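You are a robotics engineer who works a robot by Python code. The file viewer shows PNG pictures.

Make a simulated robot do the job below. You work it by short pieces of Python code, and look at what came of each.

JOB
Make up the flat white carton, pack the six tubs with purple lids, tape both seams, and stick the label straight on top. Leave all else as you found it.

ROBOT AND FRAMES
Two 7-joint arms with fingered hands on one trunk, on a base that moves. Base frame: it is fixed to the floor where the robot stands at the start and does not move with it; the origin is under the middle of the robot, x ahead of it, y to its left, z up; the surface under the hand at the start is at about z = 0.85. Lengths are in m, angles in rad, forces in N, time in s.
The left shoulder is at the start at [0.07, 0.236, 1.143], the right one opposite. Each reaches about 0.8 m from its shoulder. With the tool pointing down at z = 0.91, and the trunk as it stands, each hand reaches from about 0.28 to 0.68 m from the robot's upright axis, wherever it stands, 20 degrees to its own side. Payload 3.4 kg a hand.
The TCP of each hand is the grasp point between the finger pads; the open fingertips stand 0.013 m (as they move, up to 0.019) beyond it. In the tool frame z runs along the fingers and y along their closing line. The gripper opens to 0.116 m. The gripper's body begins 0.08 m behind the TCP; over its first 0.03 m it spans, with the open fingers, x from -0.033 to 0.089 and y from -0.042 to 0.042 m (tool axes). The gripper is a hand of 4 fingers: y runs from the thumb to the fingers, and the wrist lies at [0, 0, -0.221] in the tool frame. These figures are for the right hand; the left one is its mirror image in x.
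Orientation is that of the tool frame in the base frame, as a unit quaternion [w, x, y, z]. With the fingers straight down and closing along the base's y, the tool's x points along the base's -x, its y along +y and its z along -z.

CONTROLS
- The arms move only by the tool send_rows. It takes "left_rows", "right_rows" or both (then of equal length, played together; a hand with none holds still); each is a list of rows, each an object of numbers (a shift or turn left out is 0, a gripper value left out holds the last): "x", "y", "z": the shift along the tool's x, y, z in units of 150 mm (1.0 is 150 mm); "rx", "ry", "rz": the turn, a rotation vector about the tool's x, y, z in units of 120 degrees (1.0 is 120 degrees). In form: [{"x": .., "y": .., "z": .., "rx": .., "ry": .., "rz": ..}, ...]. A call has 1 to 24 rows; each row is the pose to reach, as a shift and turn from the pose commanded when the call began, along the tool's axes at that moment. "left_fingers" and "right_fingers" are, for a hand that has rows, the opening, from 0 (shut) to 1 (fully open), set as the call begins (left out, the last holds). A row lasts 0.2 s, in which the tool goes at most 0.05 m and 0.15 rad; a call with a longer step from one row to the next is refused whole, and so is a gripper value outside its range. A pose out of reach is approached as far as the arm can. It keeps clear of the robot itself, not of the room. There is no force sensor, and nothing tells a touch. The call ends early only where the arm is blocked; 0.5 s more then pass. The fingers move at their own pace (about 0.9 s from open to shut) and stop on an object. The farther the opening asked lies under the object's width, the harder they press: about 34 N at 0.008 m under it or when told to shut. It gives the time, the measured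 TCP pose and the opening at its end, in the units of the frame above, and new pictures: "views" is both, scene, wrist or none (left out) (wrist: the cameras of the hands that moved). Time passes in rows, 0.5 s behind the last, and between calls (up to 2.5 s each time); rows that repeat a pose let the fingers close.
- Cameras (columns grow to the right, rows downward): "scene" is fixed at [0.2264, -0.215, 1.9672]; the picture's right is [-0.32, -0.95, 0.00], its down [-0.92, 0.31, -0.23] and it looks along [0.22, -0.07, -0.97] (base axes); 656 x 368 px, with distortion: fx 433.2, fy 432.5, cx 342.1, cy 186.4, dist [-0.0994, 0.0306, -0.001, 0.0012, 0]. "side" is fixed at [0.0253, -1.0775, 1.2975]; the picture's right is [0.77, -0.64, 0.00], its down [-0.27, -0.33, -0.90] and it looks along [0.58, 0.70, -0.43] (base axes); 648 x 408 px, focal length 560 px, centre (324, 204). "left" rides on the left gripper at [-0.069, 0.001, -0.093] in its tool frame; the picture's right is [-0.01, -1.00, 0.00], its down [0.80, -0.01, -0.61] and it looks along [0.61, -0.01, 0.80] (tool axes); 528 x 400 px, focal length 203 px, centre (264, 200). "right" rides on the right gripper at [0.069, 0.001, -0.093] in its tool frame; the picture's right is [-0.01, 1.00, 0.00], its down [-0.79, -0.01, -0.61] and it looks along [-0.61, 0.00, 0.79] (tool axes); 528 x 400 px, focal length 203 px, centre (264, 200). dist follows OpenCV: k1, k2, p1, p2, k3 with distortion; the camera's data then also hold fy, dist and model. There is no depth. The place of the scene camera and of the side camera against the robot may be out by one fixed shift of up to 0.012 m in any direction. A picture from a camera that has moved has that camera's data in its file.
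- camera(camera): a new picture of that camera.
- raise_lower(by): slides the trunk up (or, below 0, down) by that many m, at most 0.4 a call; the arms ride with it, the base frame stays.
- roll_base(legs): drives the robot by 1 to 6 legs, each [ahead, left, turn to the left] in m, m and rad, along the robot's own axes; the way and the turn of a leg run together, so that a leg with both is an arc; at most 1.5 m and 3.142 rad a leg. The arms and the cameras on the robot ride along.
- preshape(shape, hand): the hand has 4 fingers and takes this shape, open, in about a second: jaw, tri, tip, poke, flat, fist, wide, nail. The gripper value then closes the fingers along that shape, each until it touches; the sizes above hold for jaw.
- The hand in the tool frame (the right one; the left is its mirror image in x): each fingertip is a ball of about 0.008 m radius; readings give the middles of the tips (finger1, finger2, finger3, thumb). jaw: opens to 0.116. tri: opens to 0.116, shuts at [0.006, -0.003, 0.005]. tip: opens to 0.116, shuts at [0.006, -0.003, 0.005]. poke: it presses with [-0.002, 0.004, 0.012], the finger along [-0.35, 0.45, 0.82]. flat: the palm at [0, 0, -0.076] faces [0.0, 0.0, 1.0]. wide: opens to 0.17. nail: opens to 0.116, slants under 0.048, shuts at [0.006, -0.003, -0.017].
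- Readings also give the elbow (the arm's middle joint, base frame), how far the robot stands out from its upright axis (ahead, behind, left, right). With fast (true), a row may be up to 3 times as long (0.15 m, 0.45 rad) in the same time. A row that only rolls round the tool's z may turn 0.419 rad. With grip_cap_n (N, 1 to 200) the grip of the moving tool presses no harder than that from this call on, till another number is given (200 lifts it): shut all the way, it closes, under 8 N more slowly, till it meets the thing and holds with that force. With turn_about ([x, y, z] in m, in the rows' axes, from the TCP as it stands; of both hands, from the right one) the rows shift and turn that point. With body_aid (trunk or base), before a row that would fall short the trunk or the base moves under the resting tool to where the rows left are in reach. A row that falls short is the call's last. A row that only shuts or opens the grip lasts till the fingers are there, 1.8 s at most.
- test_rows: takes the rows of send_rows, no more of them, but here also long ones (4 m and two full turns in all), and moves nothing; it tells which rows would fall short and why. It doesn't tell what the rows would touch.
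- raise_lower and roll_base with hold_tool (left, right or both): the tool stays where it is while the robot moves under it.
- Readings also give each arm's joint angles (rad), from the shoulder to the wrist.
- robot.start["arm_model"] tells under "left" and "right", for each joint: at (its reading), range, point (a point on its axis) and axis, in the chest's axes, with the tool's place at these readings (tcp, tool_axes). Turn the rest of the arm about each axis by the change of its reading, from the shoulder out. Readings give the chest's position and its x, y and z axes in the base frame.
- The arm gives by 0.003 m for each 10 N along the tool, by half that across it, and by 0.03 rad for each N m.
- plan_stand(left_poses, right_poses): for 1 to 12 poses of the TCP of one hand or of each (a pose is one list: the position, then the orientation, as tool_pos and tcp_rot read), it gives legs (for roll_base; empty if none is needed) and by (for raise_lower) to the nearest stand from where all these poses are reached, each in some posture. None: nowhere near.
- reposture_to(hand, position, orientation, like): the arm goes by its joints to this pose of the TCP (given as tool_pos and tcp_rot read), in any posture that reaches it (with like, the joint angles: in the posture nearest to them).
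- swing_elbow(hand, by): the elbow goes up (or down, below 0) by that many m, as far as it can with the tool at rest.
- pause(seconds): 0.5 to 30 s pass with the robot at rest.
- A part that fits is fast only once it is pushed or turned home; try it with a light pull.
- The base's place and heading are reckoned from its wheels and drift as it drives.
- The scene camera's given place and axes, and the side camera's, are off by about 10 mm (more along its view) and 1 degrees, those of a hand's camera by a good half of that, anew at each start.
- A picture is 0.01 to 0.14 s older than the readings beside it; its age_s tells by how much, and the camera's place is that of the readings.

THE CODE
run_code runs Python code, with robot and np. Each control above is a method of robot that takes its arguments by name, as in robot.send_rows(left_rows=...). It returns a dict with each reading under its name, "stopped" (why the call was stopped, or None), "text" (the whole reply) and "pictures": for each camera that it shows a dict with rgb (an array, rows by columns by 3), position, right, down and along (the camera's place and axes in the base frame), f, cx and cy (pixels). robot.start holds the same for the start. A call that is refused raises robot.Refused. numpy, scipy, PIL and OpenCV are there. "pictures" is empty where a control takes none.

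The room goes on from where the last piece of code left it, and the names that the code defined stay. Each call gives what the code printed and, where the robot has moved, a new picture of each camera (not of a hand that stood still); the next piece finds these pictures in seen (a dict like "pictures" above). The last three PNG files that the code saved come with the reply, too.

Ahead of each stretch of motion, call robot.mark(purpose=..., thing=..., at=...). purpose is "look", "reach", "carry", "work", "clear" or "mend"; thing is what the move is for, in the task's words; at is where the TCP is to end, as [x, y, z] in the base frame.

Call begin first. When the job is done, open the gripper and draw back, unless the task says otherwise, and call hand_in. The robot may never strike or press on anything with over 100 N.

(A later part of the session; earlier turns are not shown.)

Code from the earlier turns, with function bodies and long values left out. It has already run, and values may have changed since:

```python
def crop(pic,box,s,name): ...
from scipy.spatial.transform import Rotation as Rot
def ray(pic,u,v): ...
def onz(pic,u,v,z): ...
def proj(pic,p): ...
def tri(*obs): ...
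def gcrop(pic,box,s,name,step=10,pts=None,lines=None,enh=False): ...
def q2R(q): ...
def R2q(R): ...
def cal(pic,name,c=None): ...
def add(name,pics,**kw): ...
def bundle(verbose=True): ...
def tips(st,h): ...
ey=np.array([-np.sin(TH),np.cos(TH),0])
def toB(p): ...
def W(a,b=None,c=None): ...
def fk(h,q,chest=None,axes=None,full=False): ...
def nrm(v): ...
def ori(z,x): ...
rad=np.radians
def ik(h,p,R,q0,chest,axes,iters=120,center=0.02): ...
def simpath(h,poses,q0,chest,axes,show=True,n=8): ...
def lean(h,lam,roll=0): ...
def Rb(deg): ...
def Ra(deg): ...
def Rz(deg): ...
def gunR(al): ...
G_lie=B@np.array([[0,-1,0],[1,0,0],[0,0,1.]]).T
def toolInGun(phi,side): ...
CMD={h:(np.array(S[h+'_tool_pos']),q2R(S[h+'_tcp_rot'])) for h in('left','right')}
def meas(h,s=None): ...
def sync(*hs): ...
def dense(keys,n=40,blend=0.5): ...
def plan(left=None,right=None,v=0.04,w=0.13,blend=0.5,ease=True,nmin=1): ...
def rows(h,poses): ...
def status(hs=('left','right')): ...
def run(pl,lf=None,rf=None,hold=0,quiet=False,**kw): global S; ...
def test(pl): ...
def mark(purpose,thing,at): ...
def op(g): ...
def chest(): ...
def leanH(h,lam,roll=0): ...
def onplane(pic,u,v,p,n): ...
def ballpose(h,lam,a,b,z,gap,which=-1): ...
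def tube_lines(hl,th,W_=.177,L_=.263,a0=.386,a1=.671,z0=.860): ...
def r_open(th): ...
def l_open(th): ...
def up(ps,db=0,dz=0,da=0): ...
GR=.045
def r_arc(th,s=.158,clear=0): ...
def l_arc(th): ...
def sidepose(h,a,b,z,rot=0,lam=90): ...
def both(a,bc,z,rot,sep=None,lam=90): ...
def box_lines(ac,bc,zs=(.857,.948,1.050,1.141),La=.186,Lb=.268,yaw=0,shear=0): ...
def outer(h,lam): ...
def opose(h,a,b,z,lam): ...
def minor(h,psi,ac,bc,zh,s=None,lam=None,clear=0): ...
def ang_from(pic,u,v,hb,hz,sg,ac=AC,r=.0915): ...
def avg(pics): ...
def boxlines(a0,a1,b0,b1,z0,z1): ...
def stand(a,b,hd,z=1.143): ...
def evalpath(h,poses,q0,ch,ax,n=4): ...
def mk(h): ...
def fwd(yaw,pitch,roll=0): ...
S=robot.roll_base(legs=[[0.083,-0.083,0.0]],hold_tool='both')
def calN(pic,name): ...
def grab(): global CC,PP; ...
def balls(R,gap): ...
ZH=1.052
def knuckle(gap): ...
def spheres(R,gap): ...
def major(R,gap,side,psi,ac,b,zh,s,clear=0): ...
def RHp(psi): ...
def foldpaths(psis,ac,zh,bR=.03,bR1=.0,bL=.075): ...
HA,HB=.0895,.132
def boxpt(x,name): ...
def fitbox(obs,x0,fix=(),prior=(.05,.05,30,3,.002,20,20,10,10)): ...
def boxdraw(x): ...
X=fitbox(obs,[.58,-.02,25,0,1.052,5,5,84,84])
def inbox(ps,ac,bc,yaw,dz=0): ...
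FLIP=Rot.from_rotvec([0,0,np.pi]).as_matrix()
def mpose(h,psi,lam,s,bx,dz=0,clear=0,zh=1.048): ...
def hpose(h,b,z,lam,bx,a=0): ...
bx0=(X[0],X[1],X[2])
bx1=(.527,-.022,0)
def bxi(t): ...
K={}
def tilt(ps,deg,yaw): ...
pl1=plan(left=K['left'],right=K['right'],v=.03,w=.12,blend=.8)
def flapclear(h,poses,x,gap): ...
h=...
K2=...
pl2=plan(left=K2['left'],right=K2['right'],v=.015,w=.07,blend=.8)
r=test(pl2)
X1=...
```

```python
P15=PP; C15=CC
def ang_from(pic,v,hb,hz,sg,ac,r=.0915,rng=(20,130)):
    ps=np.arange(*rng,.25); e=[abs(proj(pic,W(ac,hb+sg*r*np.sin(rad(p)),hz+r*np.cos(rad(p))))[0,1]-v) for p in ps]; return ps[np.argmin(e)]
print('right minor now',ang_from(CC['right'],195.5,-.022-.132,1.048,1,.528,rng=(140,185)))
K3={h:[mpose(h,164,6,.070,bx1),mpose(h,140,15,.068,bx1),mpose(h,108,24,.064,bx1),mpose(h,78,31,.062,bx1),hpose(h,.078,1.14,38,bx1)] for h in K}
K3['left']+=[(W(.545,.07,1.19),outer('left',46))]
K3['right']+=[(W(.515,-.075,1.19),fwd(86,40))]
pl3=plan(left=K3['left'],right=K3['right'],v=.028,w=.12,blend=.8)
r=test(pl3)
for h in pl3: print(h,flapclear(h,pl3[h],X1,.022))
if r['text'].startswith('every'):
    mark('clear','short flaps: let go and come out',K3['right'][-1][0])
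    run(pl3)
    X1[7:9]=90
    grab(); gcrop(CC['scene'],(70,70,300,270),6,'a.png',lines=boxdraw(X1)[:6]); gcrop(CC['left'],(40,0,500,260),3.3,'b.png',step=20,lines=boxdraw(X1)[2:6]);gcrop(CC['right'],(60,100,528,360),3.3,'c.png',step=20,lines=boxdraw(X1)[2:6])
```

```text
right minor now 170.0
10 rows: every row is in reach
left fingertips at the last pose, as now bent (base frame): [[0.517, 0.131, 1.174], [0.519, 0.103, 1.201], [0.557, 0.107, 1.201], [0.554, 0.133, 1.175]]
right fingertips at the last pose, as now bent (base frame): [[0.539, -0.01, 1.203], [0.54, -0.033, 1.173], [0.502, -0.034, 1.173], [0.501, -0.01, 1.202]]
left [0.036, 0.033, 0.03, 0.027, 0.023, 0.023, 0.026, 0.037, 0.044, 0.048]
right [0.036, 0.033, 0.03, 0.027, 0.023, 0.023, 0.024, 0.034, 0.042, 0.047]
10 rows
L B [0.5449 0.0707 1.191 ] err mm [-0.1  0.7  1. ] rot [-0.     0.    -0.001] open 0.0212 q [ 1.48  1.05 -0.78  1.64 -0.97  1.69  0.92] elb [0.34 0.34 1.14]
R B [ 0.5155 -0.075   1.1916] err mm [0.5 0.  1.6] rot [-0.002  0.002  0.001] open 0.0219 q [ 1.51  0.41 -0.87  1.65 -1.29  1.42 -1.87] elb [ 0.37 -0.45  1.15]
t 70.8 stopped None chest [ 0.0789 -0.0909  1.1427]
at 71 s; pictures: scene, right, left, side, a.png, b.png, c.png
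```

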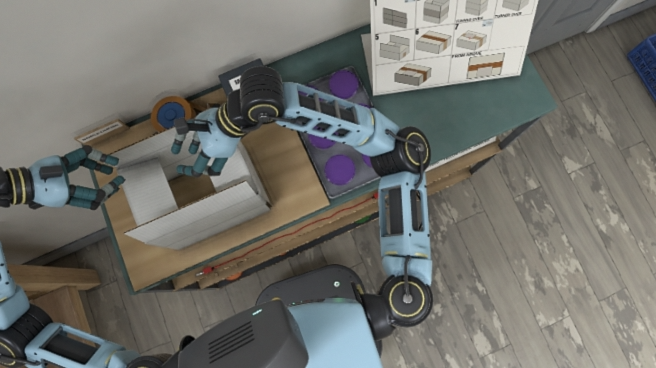

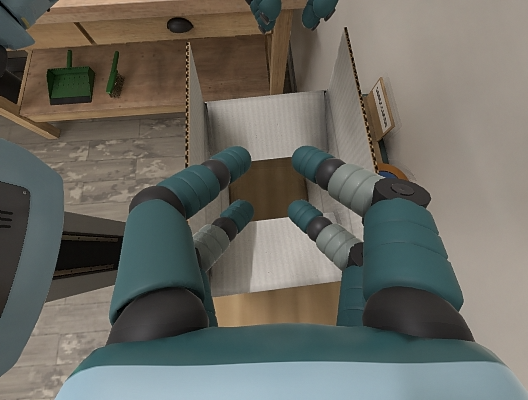

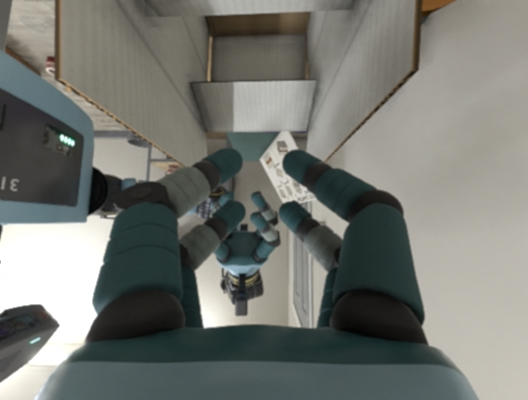

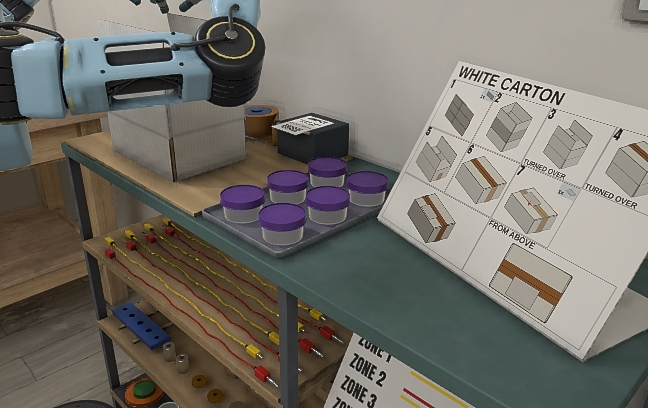

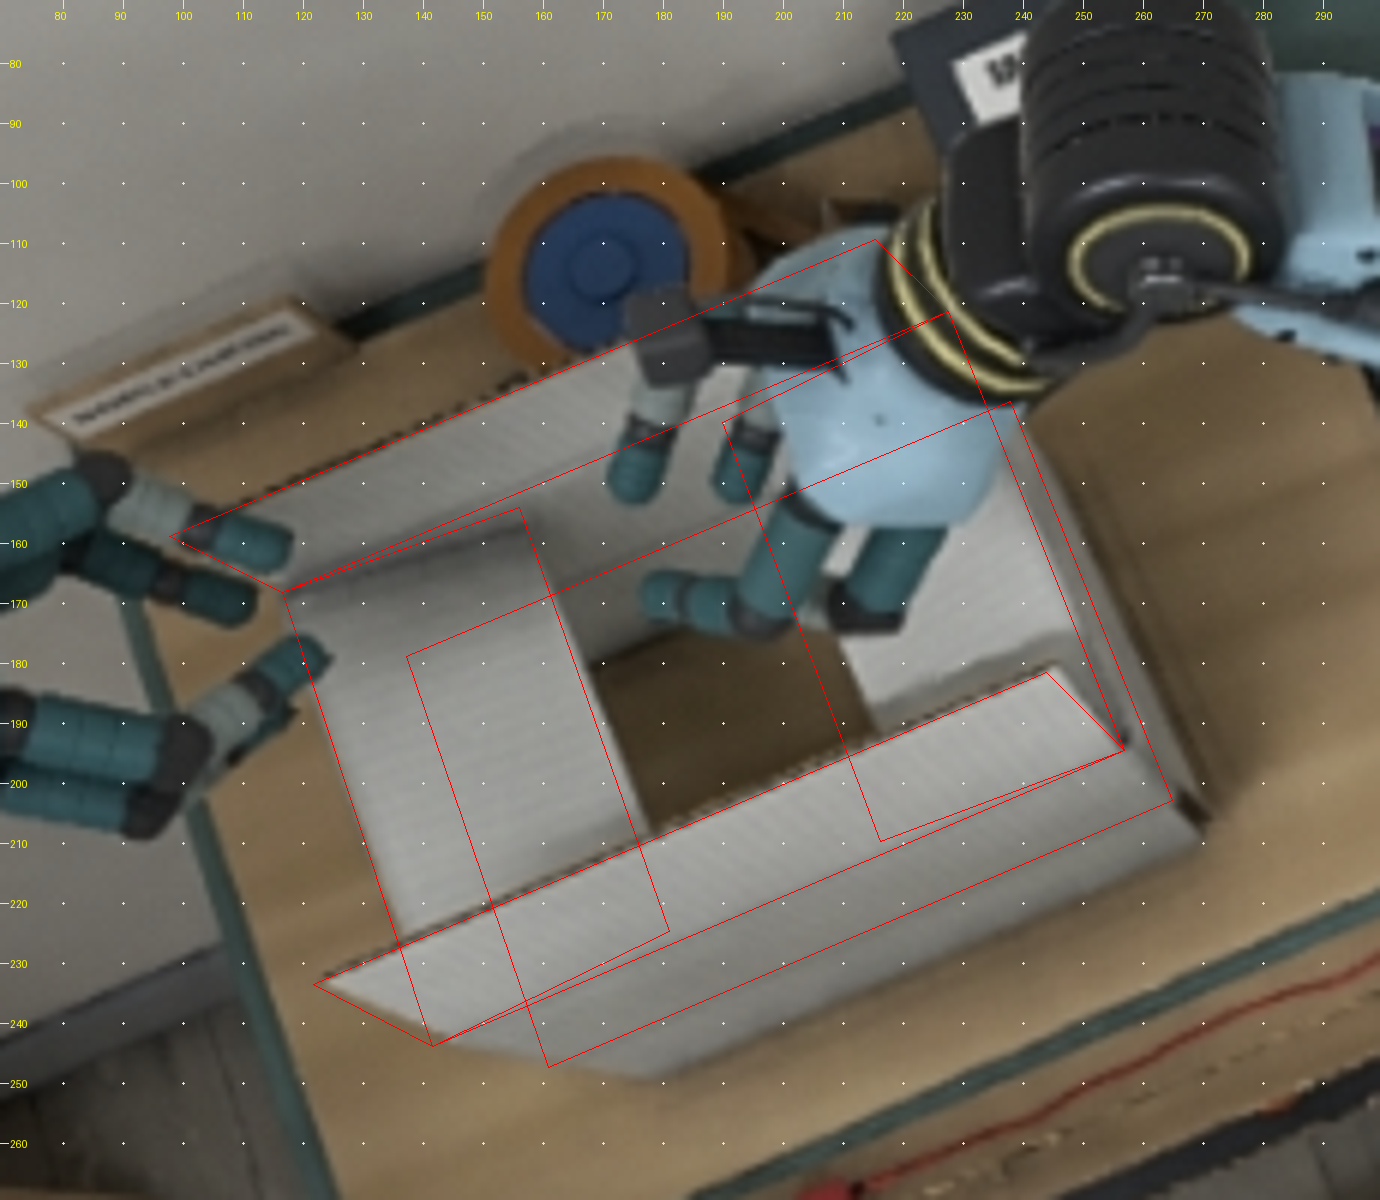

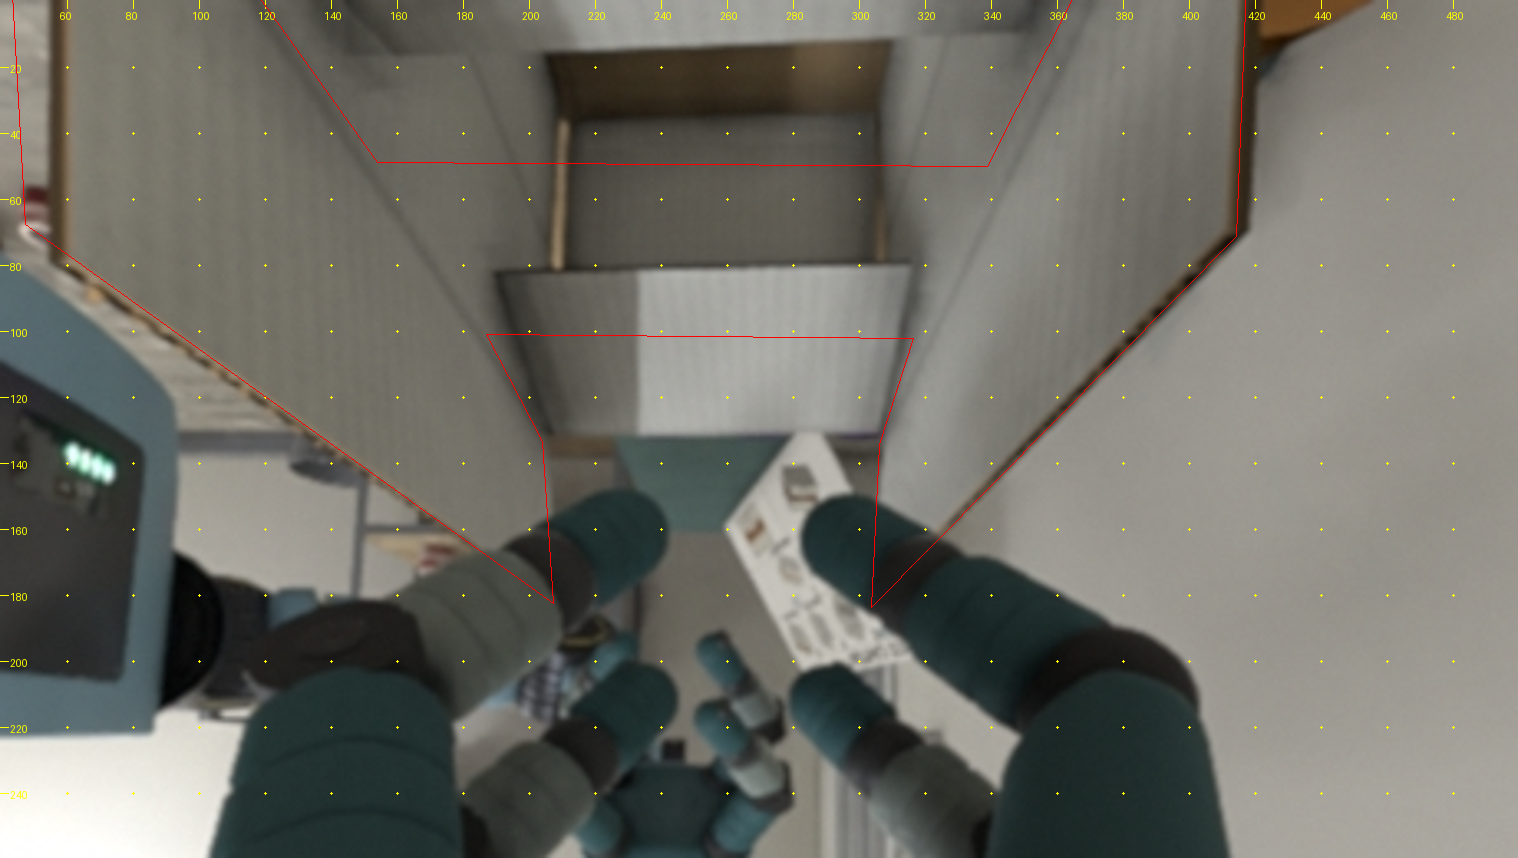

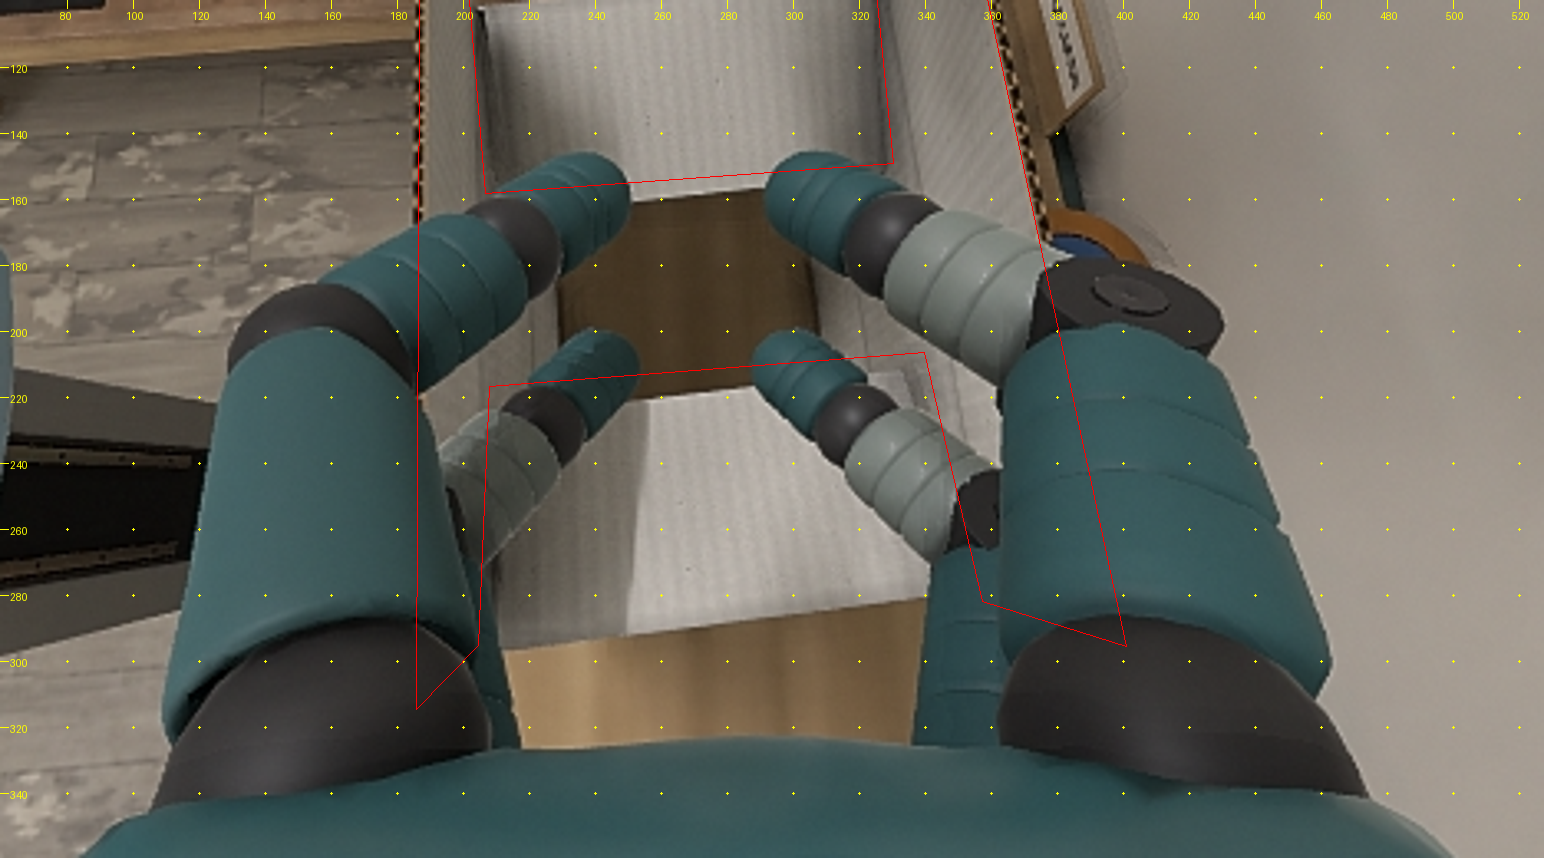

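```python
P16=PP; C16=CC
print('right minor',ang_from(CC['left'],80.5,-.022-.132,1.050,1,.528),'left minor',ang_from(CC['left'],12.5,-.022+.132,1.050,-1,.528))
AC,BC=.528,-.0228
X1[:3]=AC,BC,0
preR=major(RHp(0),GR,-1,5,AC,.035,ZH,.05,clear=.014); preL=major(outer('left',48),GR,1,3,AC,.06,ZH,.064,clear=.008)
kR=[(W(.455,-.03,1.20),fwd(78,30)),(W(.385,.025,1.18),fwd(72,19)),preR]
kL=[(W(.63,.066,1.195),outer('left',48)),(W(.685,.062,1.17),outer('left',48)),preL]
pl=plan(left=kL,right=kR,v=.03,w=.12,blend=.8)
Ll,Rr=foldpaths([6,14,23,32,40,46,50],AC,ZH,bR=.035,bR1=.005,bL=.06)
for h in pl: print(h,flapclear(h,pl[h],X1,GR))
pl={'left':pl['left']+Ll,'right':pl['right']+Rr}
r=test(pl)
if r['text'].startswith('every'):
    mark('work','long flaps of the carton bottom: fold down',Rr[-1][0])
    run(pl,lf=op(GR),rf=op(GR))
    X1[5:9]=50,50,105,105
    grab(); gcrop(CC['scene'],(70,70,300,270),6,'a.png',lines=boxdraw(X1)[:4])
```

```text
right minor 113.25 left minor 110.5
left [0.03, 0.027, 0.035, 0.023, 0.02, 0.026, 0.025, 0.013, 0.008]
right [0.033, 0.028, 0.033, 0.033, 0.022, 0.022, 0.023, 0.019, 0.018]
16 rows: every row is in reach
left fingertips at the last pose, as now bent (base frame): [[0.578, 0.126, 1.101], [0.58, 0.099, 1.128], [0.618, 0.103, 1.128], [0.615, 0.129, 1.102]]
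right fingertips at the last pose, as now bent (base frame): [[0.477, 0.062, 1.141], [0.472, 0.053, 1.104], [0.439, 0.073, 1.104], [0.444, 0.082, 1.141]]
16 rows
L B [0.6057 0.0596 1.1206] err mm [ 0.3 -0.4  2.9] rot [-0.003 -0.004  0.001] open 0.0452 q [ 1.37  0.95 -0.85  1.49 -1.11  1.62  0.74] elb [0.36 0.33 1.13]
R B [0.4571 0.0192 1.1239] err mm [-1.8 -0.8  1.3] rot [-0.002  0.002  0.   ] open 0.0449 q [ 1.21  0.37 -1.17  2.35 -2.6   1.07 -0.68] elb [ 0.37 -0.43  1.06]
t 74.5 stopped None chest [ 0.0773 -0.0913  1.1421]
at 75 s; pictures: scene, right, left, side, a.png
```

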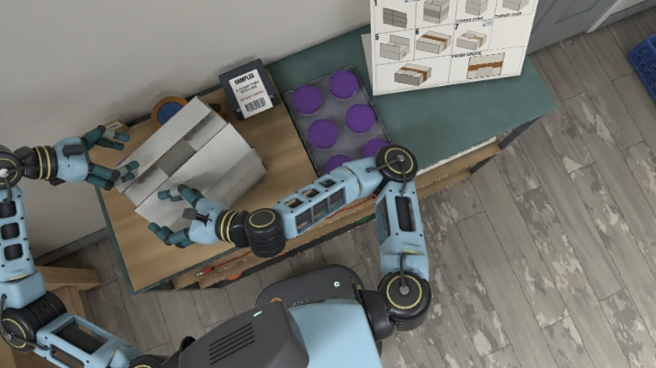

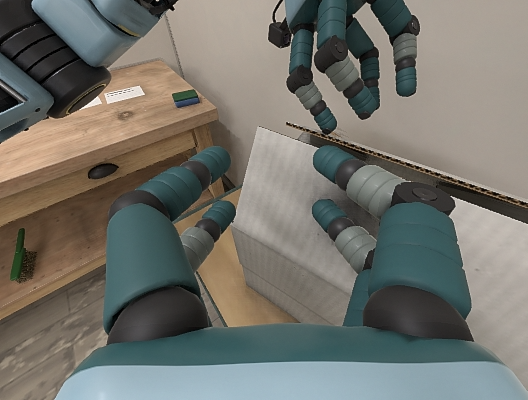

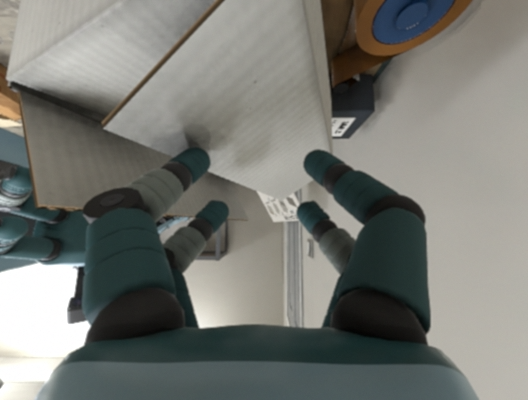

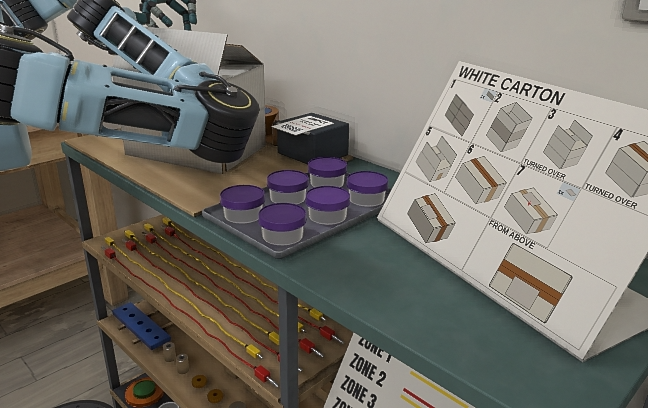

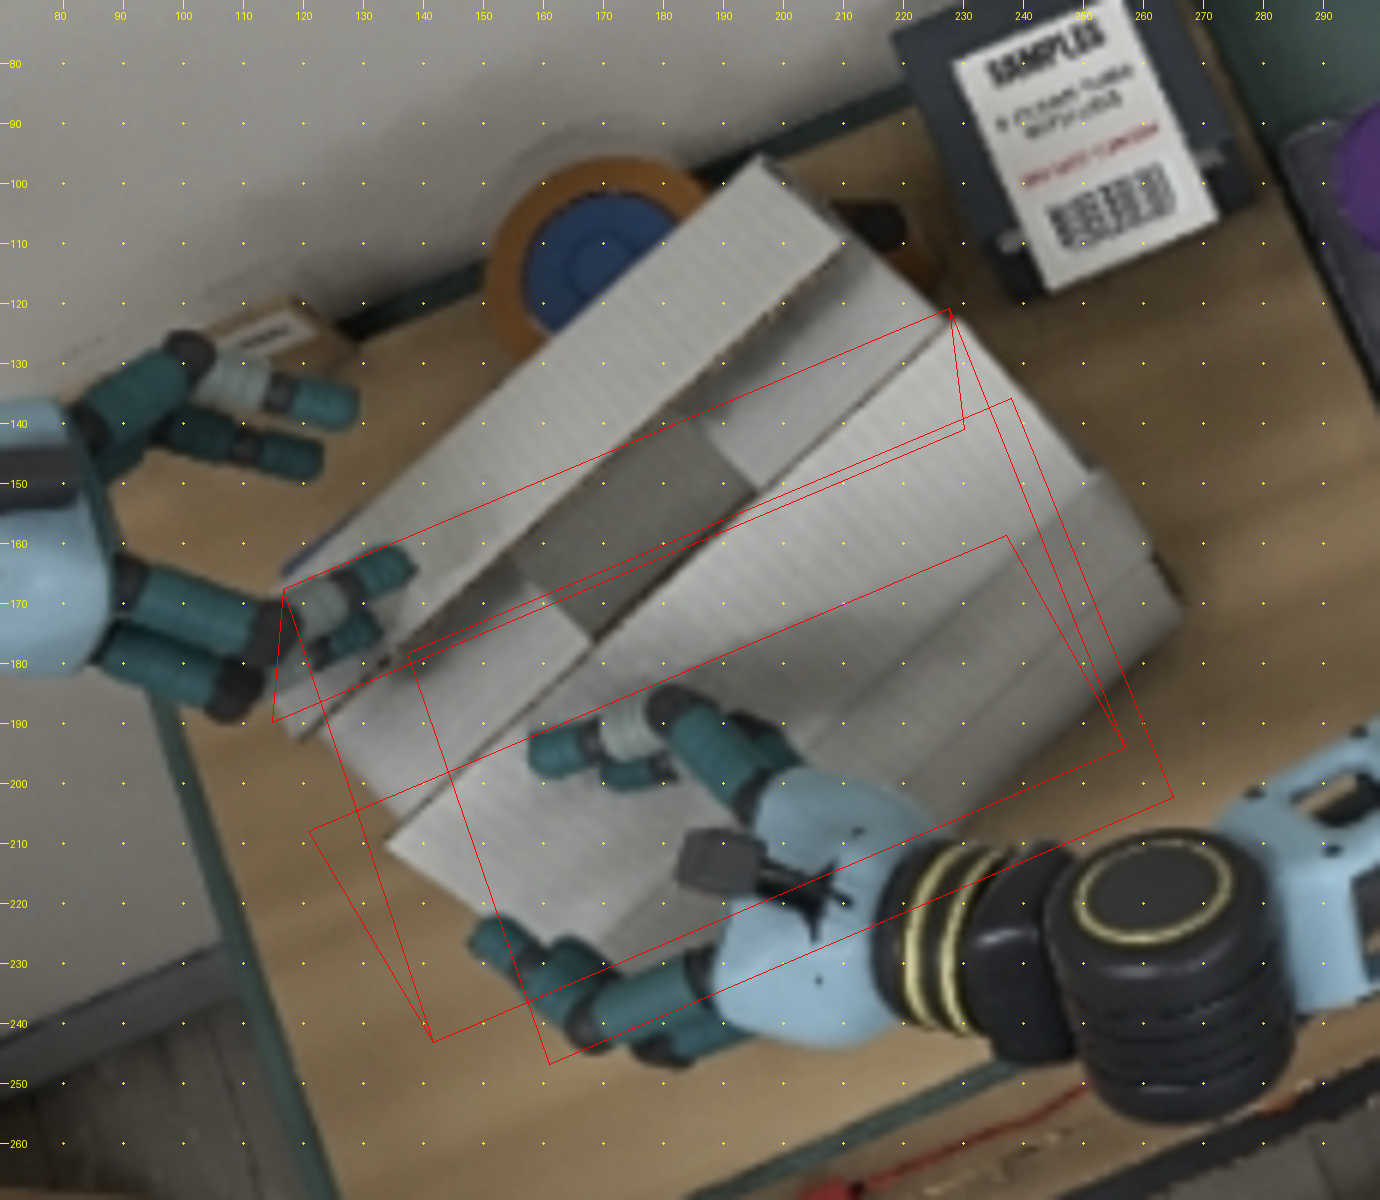

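```python
P17=PP; C17=CC
sc_,sd_=CC['scene'],CC['side']
obs=[(sc_,'hFR',196,95),(sc_,'tFR',210,110),(sc_,'tFL',118.5,192.5),(sc_,'tNR',228.5,122.5),(sc_,'tNL',133.5,210.5),(sc_,'hNR',252,149),(sc_,'bNR',266,172),
 (CC['right'],'tNL',257.5,126.5),(CC['right'],'tFL',286.5,123),(CC['right'],'hNL',233,228),(CC['left'],'tFL',102,124),(CC['left'],'tNL',34,206),(CC['left'],'hNL',10,82),(sd_,'tNR',227,34),(sd_,'hFR',264,64),(sd_,'bNL',125,154)]
X=fitbox(obs,[.565,-.02,21,0,1.0514,42,50,110,110],fix=(7,8))
gcrop(CC['scene'],(70,70,300,270),6,'a.png',lines=boxdraw(X)[:4])
gcrop(CC['side'],(90,0,300,200),6,'b.png',lines=boxdraw(X)[:4])
rol=onz(C15['scene'],216.2,107,.913); hub=onz(C15['scene'],170,114,.916); print(toB(rol),toB(hub),np.linalg.norm(rol-hub))
d=toB(hub-rol); g_yaw=np.degrees(np.arctan2(-d[0],d[1]))-np.degrees(np.arctan2(-.0573,.106)); print('gun turned',g_yaw)
print('grip point',toB(rol+Rz(g_yaw)@G_lie@np.array([-.195,.0275,-.025])))
gcrop(CC['right'],(200,60,528,330),4,'c.png',lines=boxdraw(X)[:4],pts=tips(S,'left'))
```

```text
box [  0.5753  -0.0256  24.1773  -2.1928   1.0495  26.7482  56.453  110.     110.    ] res px [ 0.7  0.   0.7 -0.2  1.7  1.7  0.9 -0.5  1.5  0.3  0.7 -3.3 -0.3 -3.1 -1.8 -0.2 -1.9 -1.7 -2.6 -7.1  0.2 -0.   0.5 -0.2 -0.2 -0.2  1.5 -0.  -0.3 -0.7  1.
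 -0.1]
[ 0.7303 -0.1279  0.913 ] [ 0.7608 -0.0106  0.916 ] 0.12124326908715675
gun turned 13.83518782910251
grip point [0.7104 0.068  0.888 ]
at 75 s; pictures: a.png, b.png, c.png
```

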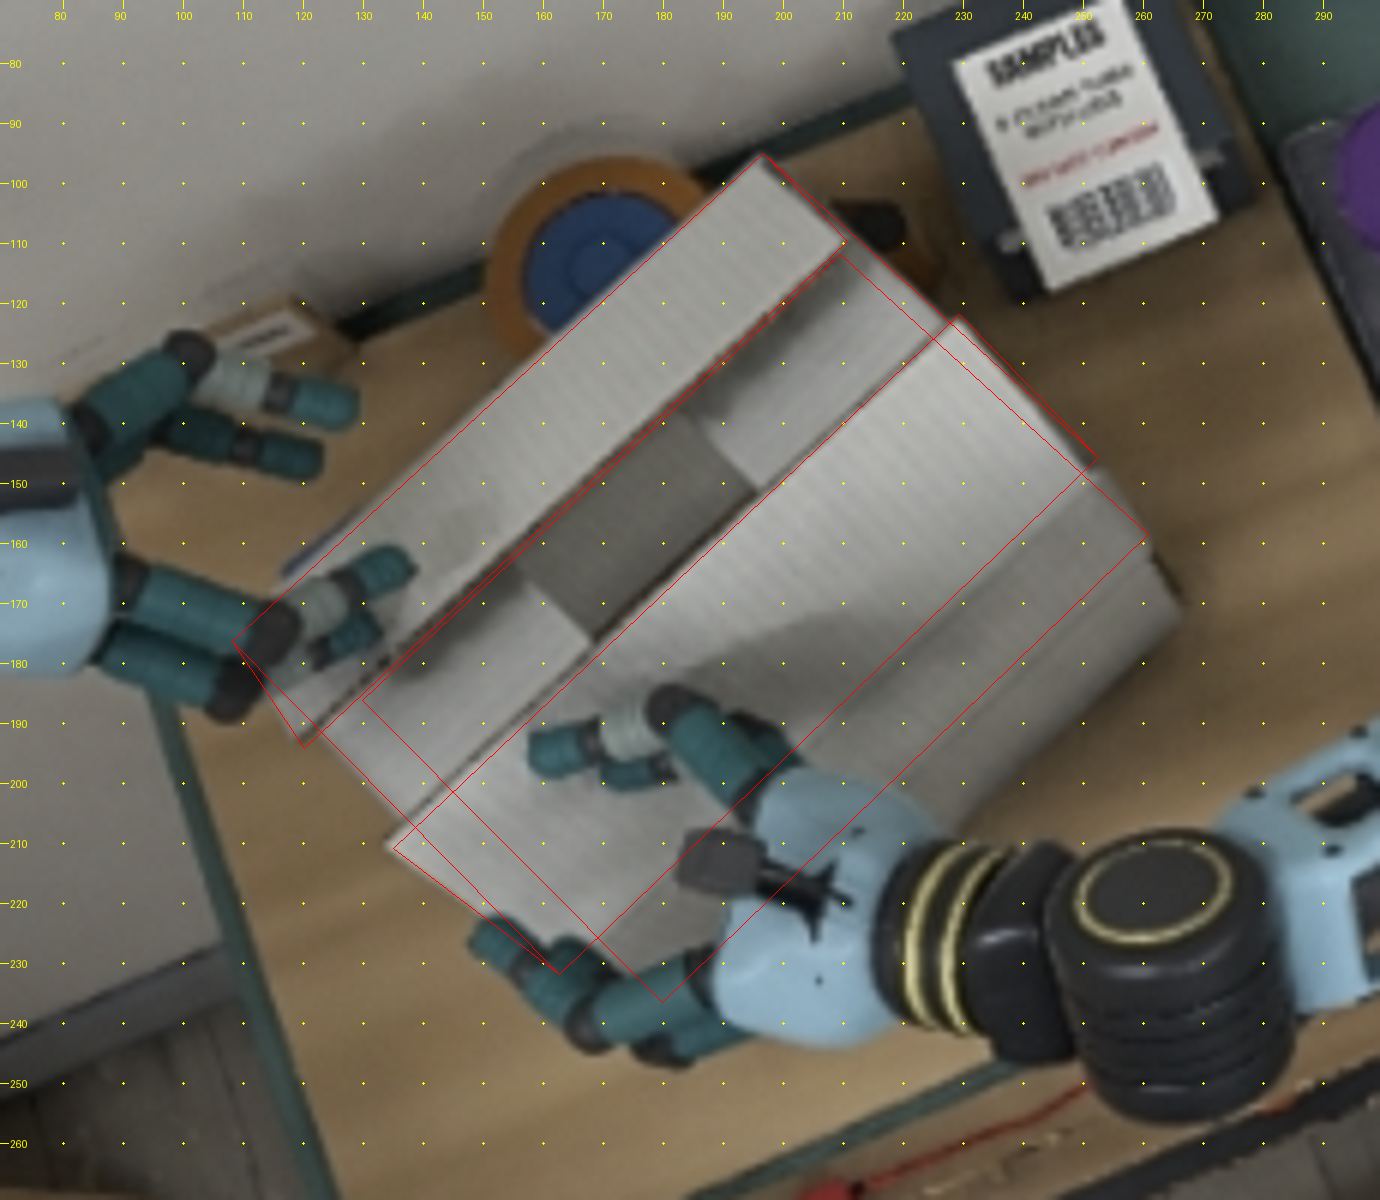

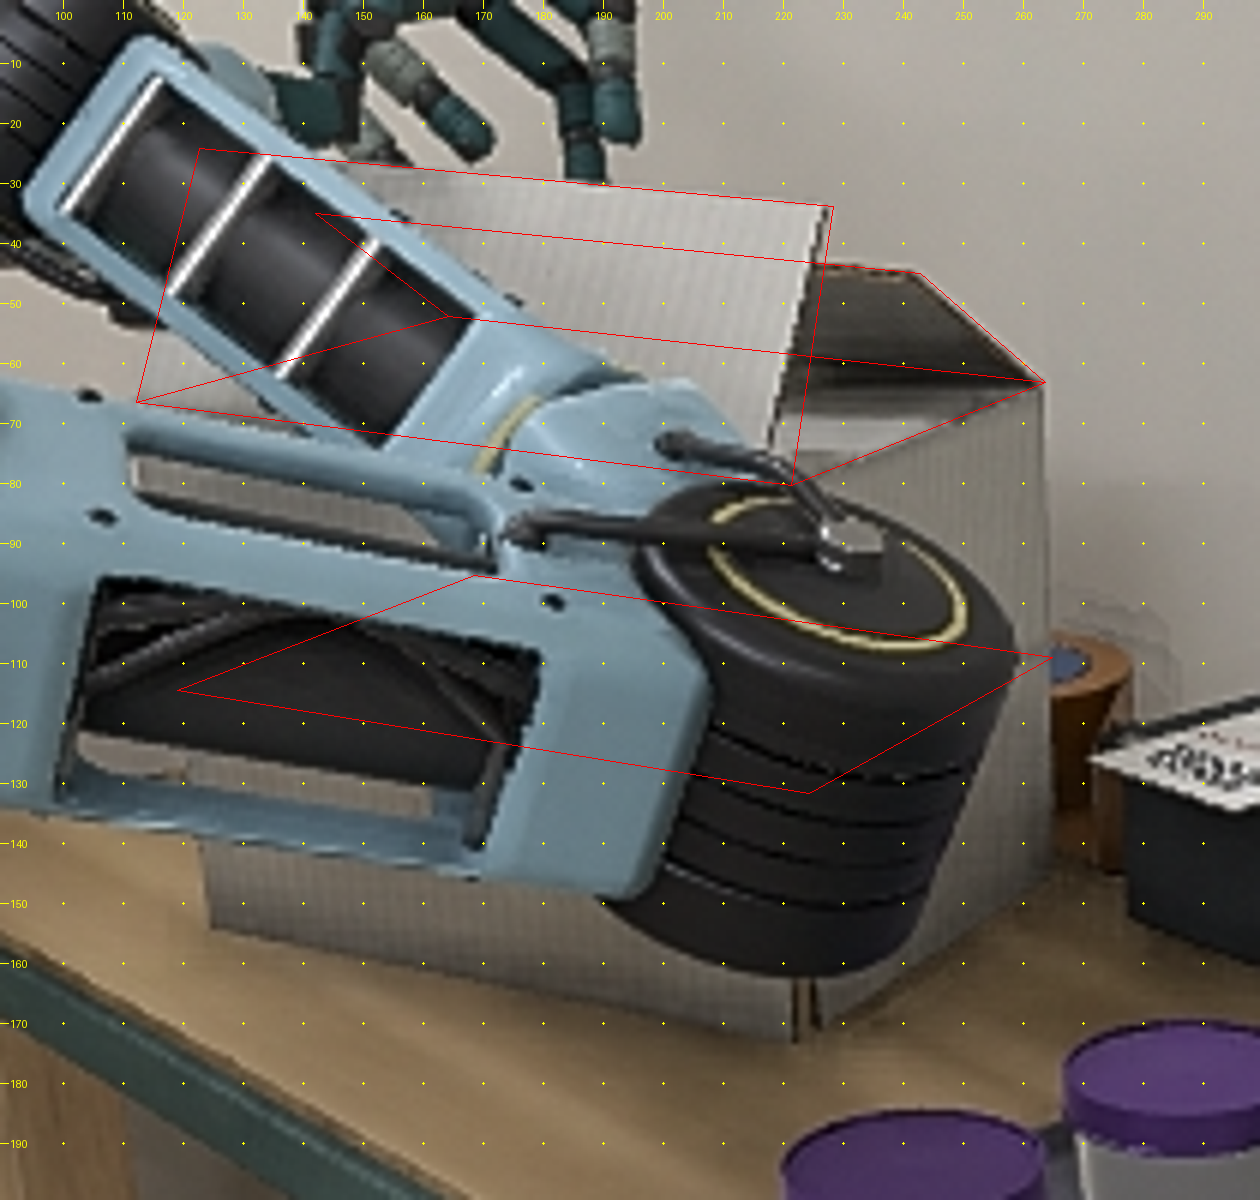

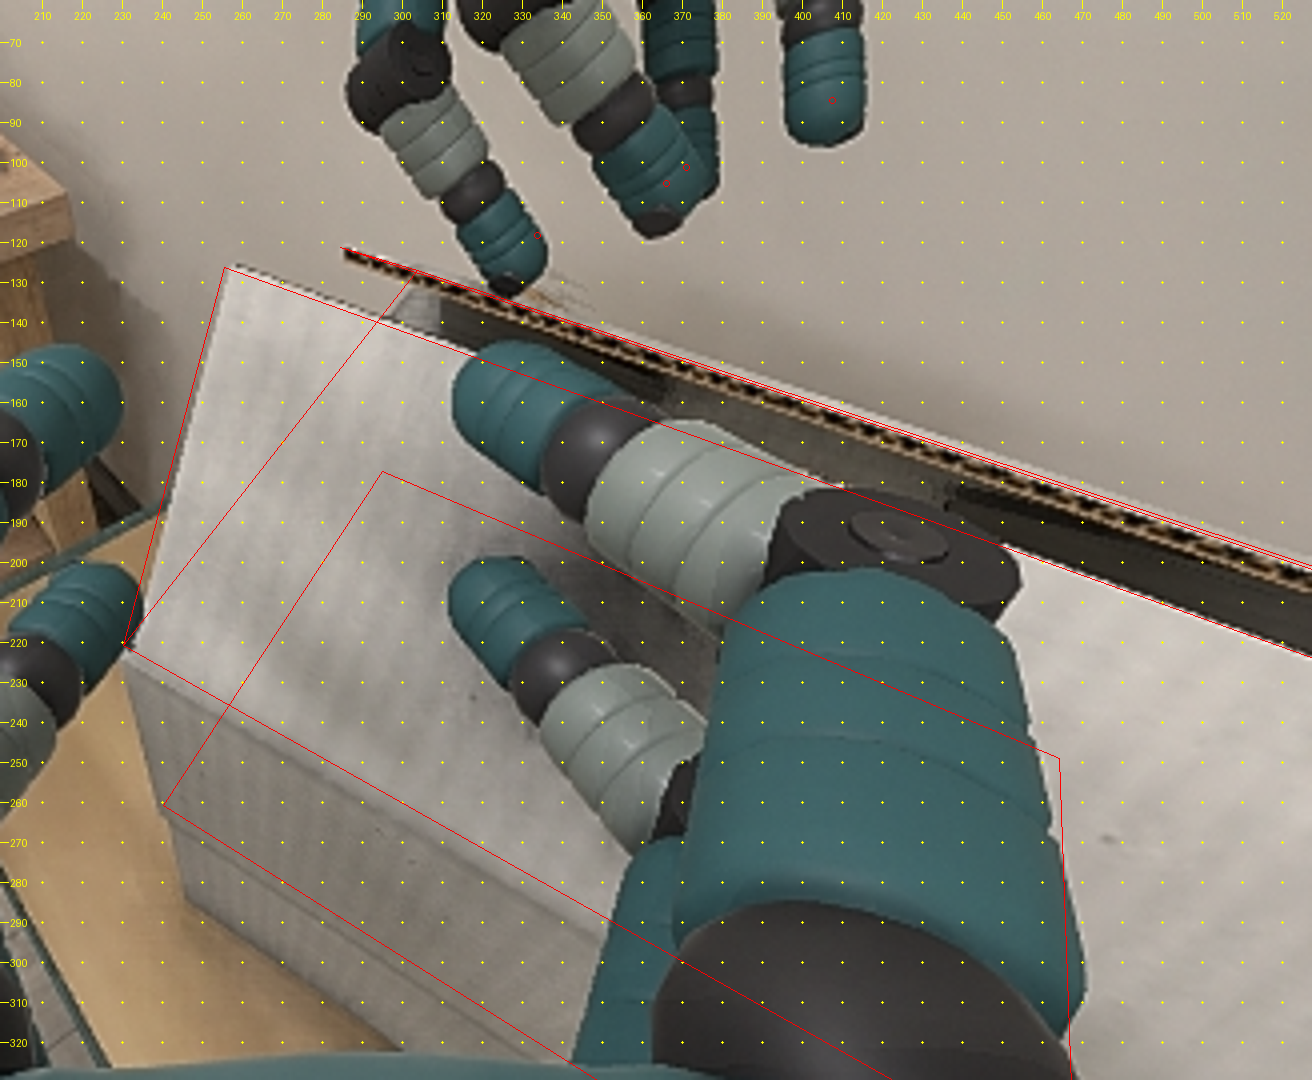

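```python
def tobox(p,x): return toB((np.atleast_2d(p)-W(x[0],x[1],0))@Rz(x[2]))
xb=[X[0],X[1],X[2]+X[3]]
for h,side,psi in(('left',1,X[6]),('right',-1,X[5])):
    q=tobox(tips(S,h),xb); d=np.array([-side*np.sin(rad(psi)),0,np.cos(rad(psi))]); n=np.array([side*np.cos(rad(psi)),0,np.sin(rad(psi))])
    r=q-[side*HA,0,1.051]
    print(h,'b',q[:,1],'s',r@d,'n',r@n)
status()
```

```text
left b [0.0883 0.0629 0.0397 0.065 ] s [0.0719 0.097  0.0493 0.0264] n [0.0159 0.0303 0.0632 0.0462]
right b [0.0637 0.0595 0.1119 0.1159] s [0.0895 0.0536 0.0387 0.0754] n [0.0219 0.014  0.0416 0.0503]
L B [0.6057 0.0596 1.1206] err mm [ 0.3 -0.4  2.9] rot [-0.003 -0.004  0.001] open 0.0452 q [ 1.37  0.95 -0.85  1.49 -1.11  1.62  0.74] elb [0.36 0.33 1.13]
R B [0.4571 0.0192 1.1239] err mm [-1.8 -0.8  1.3] rot [-0.002  0.002  0.   ] open 0.0449 q [ 1.21  0.37 -1.17  2.35 -2.6   1.07 -0.68] elb [ 0.37 -0.43  1.06]
t 74.5 stopped None chest [ 0.0773 -0.0913  1.1421]
at 75 s; pictures: none, as the robot has not moved
```

```python
def tippose(R,idx_local,side,psi,s,n_,bp,bx,zh=1.051):
    "pose that puts the fingertip at tool coords idx_local on a long flap of the box at bx"
    t=rad(psi); q=np.array([side*HA,bp,zh])+s*np.array([-side*np.sin(t),0,np.cos(t)])+n_*np.array([side*np.cos(t),0,np.sin(t)])
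    return W(bx[0],bx[1],0)+Rz(bx[2])@W(q)-R@np.array(idx_local),R
tL=[-.019,.0305,.005]; tR=[-.019,.0305,.005]
print(toB(tippose(CMD['left'][1],tL,1,X[6],.072,.016,.088,xb)[0]),toB(tippose(CMD['right'][1],tR,-1,X[5],.054,.014,.0595,xb)[0]))
I=lambda t,a,b:a+(b-a)*t
ts=[.04,.13,.26,.4,.54,.68,.81,.92,.98,1]
Ll=[];Rr=[]
for t in ts:
    bx=I(t,np.array(xb),np.array([.528,-.023,0]))
    Ll.append(tippose(outer('left',I(t,45,44)),tL,1,I(t,X[6],47),.072,I(t,.014,.012),I(t,.088,.078),bx))
    Rr.append(tippose(fwd(I(t,54.5,45),15),tR,-1,I(t,X[5],45),I(t,.054,.060),I(t,.013,.012),I(t,.0595,.074),bx))
pl={'left':Ll,'right':Rr}; r=test(pl); print(toB(Ll[-1][0]),toB(Rr[-1][0]))
if r['text'].startswith('every'):
    mark('mend','carton: steer it back straight by its long flaps',Rr[-1][0])
    run(pl)
    X1=np.array([.528,-.023,0,0,1.051,45,47,110,110])
    grab(); gcrop(CC['scene'],(70,70,300,270),6,'a.png',lines=boxdraw(X1)[:4]); gcrop(CC['side'],(90,0,300,200),6,'b.png',lines=boxdraw(X1)[:4])
```

```text
[0.6085 0.0603 1.121 ] [0.4562 0.0183 1.1252]
10 rows: every row is in reach
left fingertips at the last pose, as now bent (base frame): [[0.559, 0.109, 1.11], [0.569, 0.083, 1.136], [0.629, 0.088, 1.136], [0.627, 0.115, 1.11]]
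right fingertips at the last pose, as now bent (base frame): [[0.472, 0.102, 1.14], [0.47, 0.093, 1.103], [0.419, 0.135, 1.103], [0.426, 0.142, 1.139]]
[0.6035 0.0448 1.1257] [0.4509 0.0726 1.1216]
10 rows
L B [0.6044 0.0444 1.1267] err mm [ 0.9 -0.4  1. ] rot [-0.006 -0.003 -0.003] open 0.0454 q [ 1.4   0.92 -0.86  1.51 -1.12  1.62  0.79] elb [0.37 0.32 1.13]
R B [0.452  0.073  1.1229] err mm [1.  0.4 1.3] rot [-0.004  0.002 -0.   ] open 0.0449 q [ 1.25  0.06 -1.28  2.21 -2.85  1.35 -0.5 ] elb [ 0.39 -0.35  1.07]
t 77.8 stopped None chest [ 0.0781 -0.0897  1.1415]
at 78 s; pictures: scene, right, left, side, a.png, b.png
```

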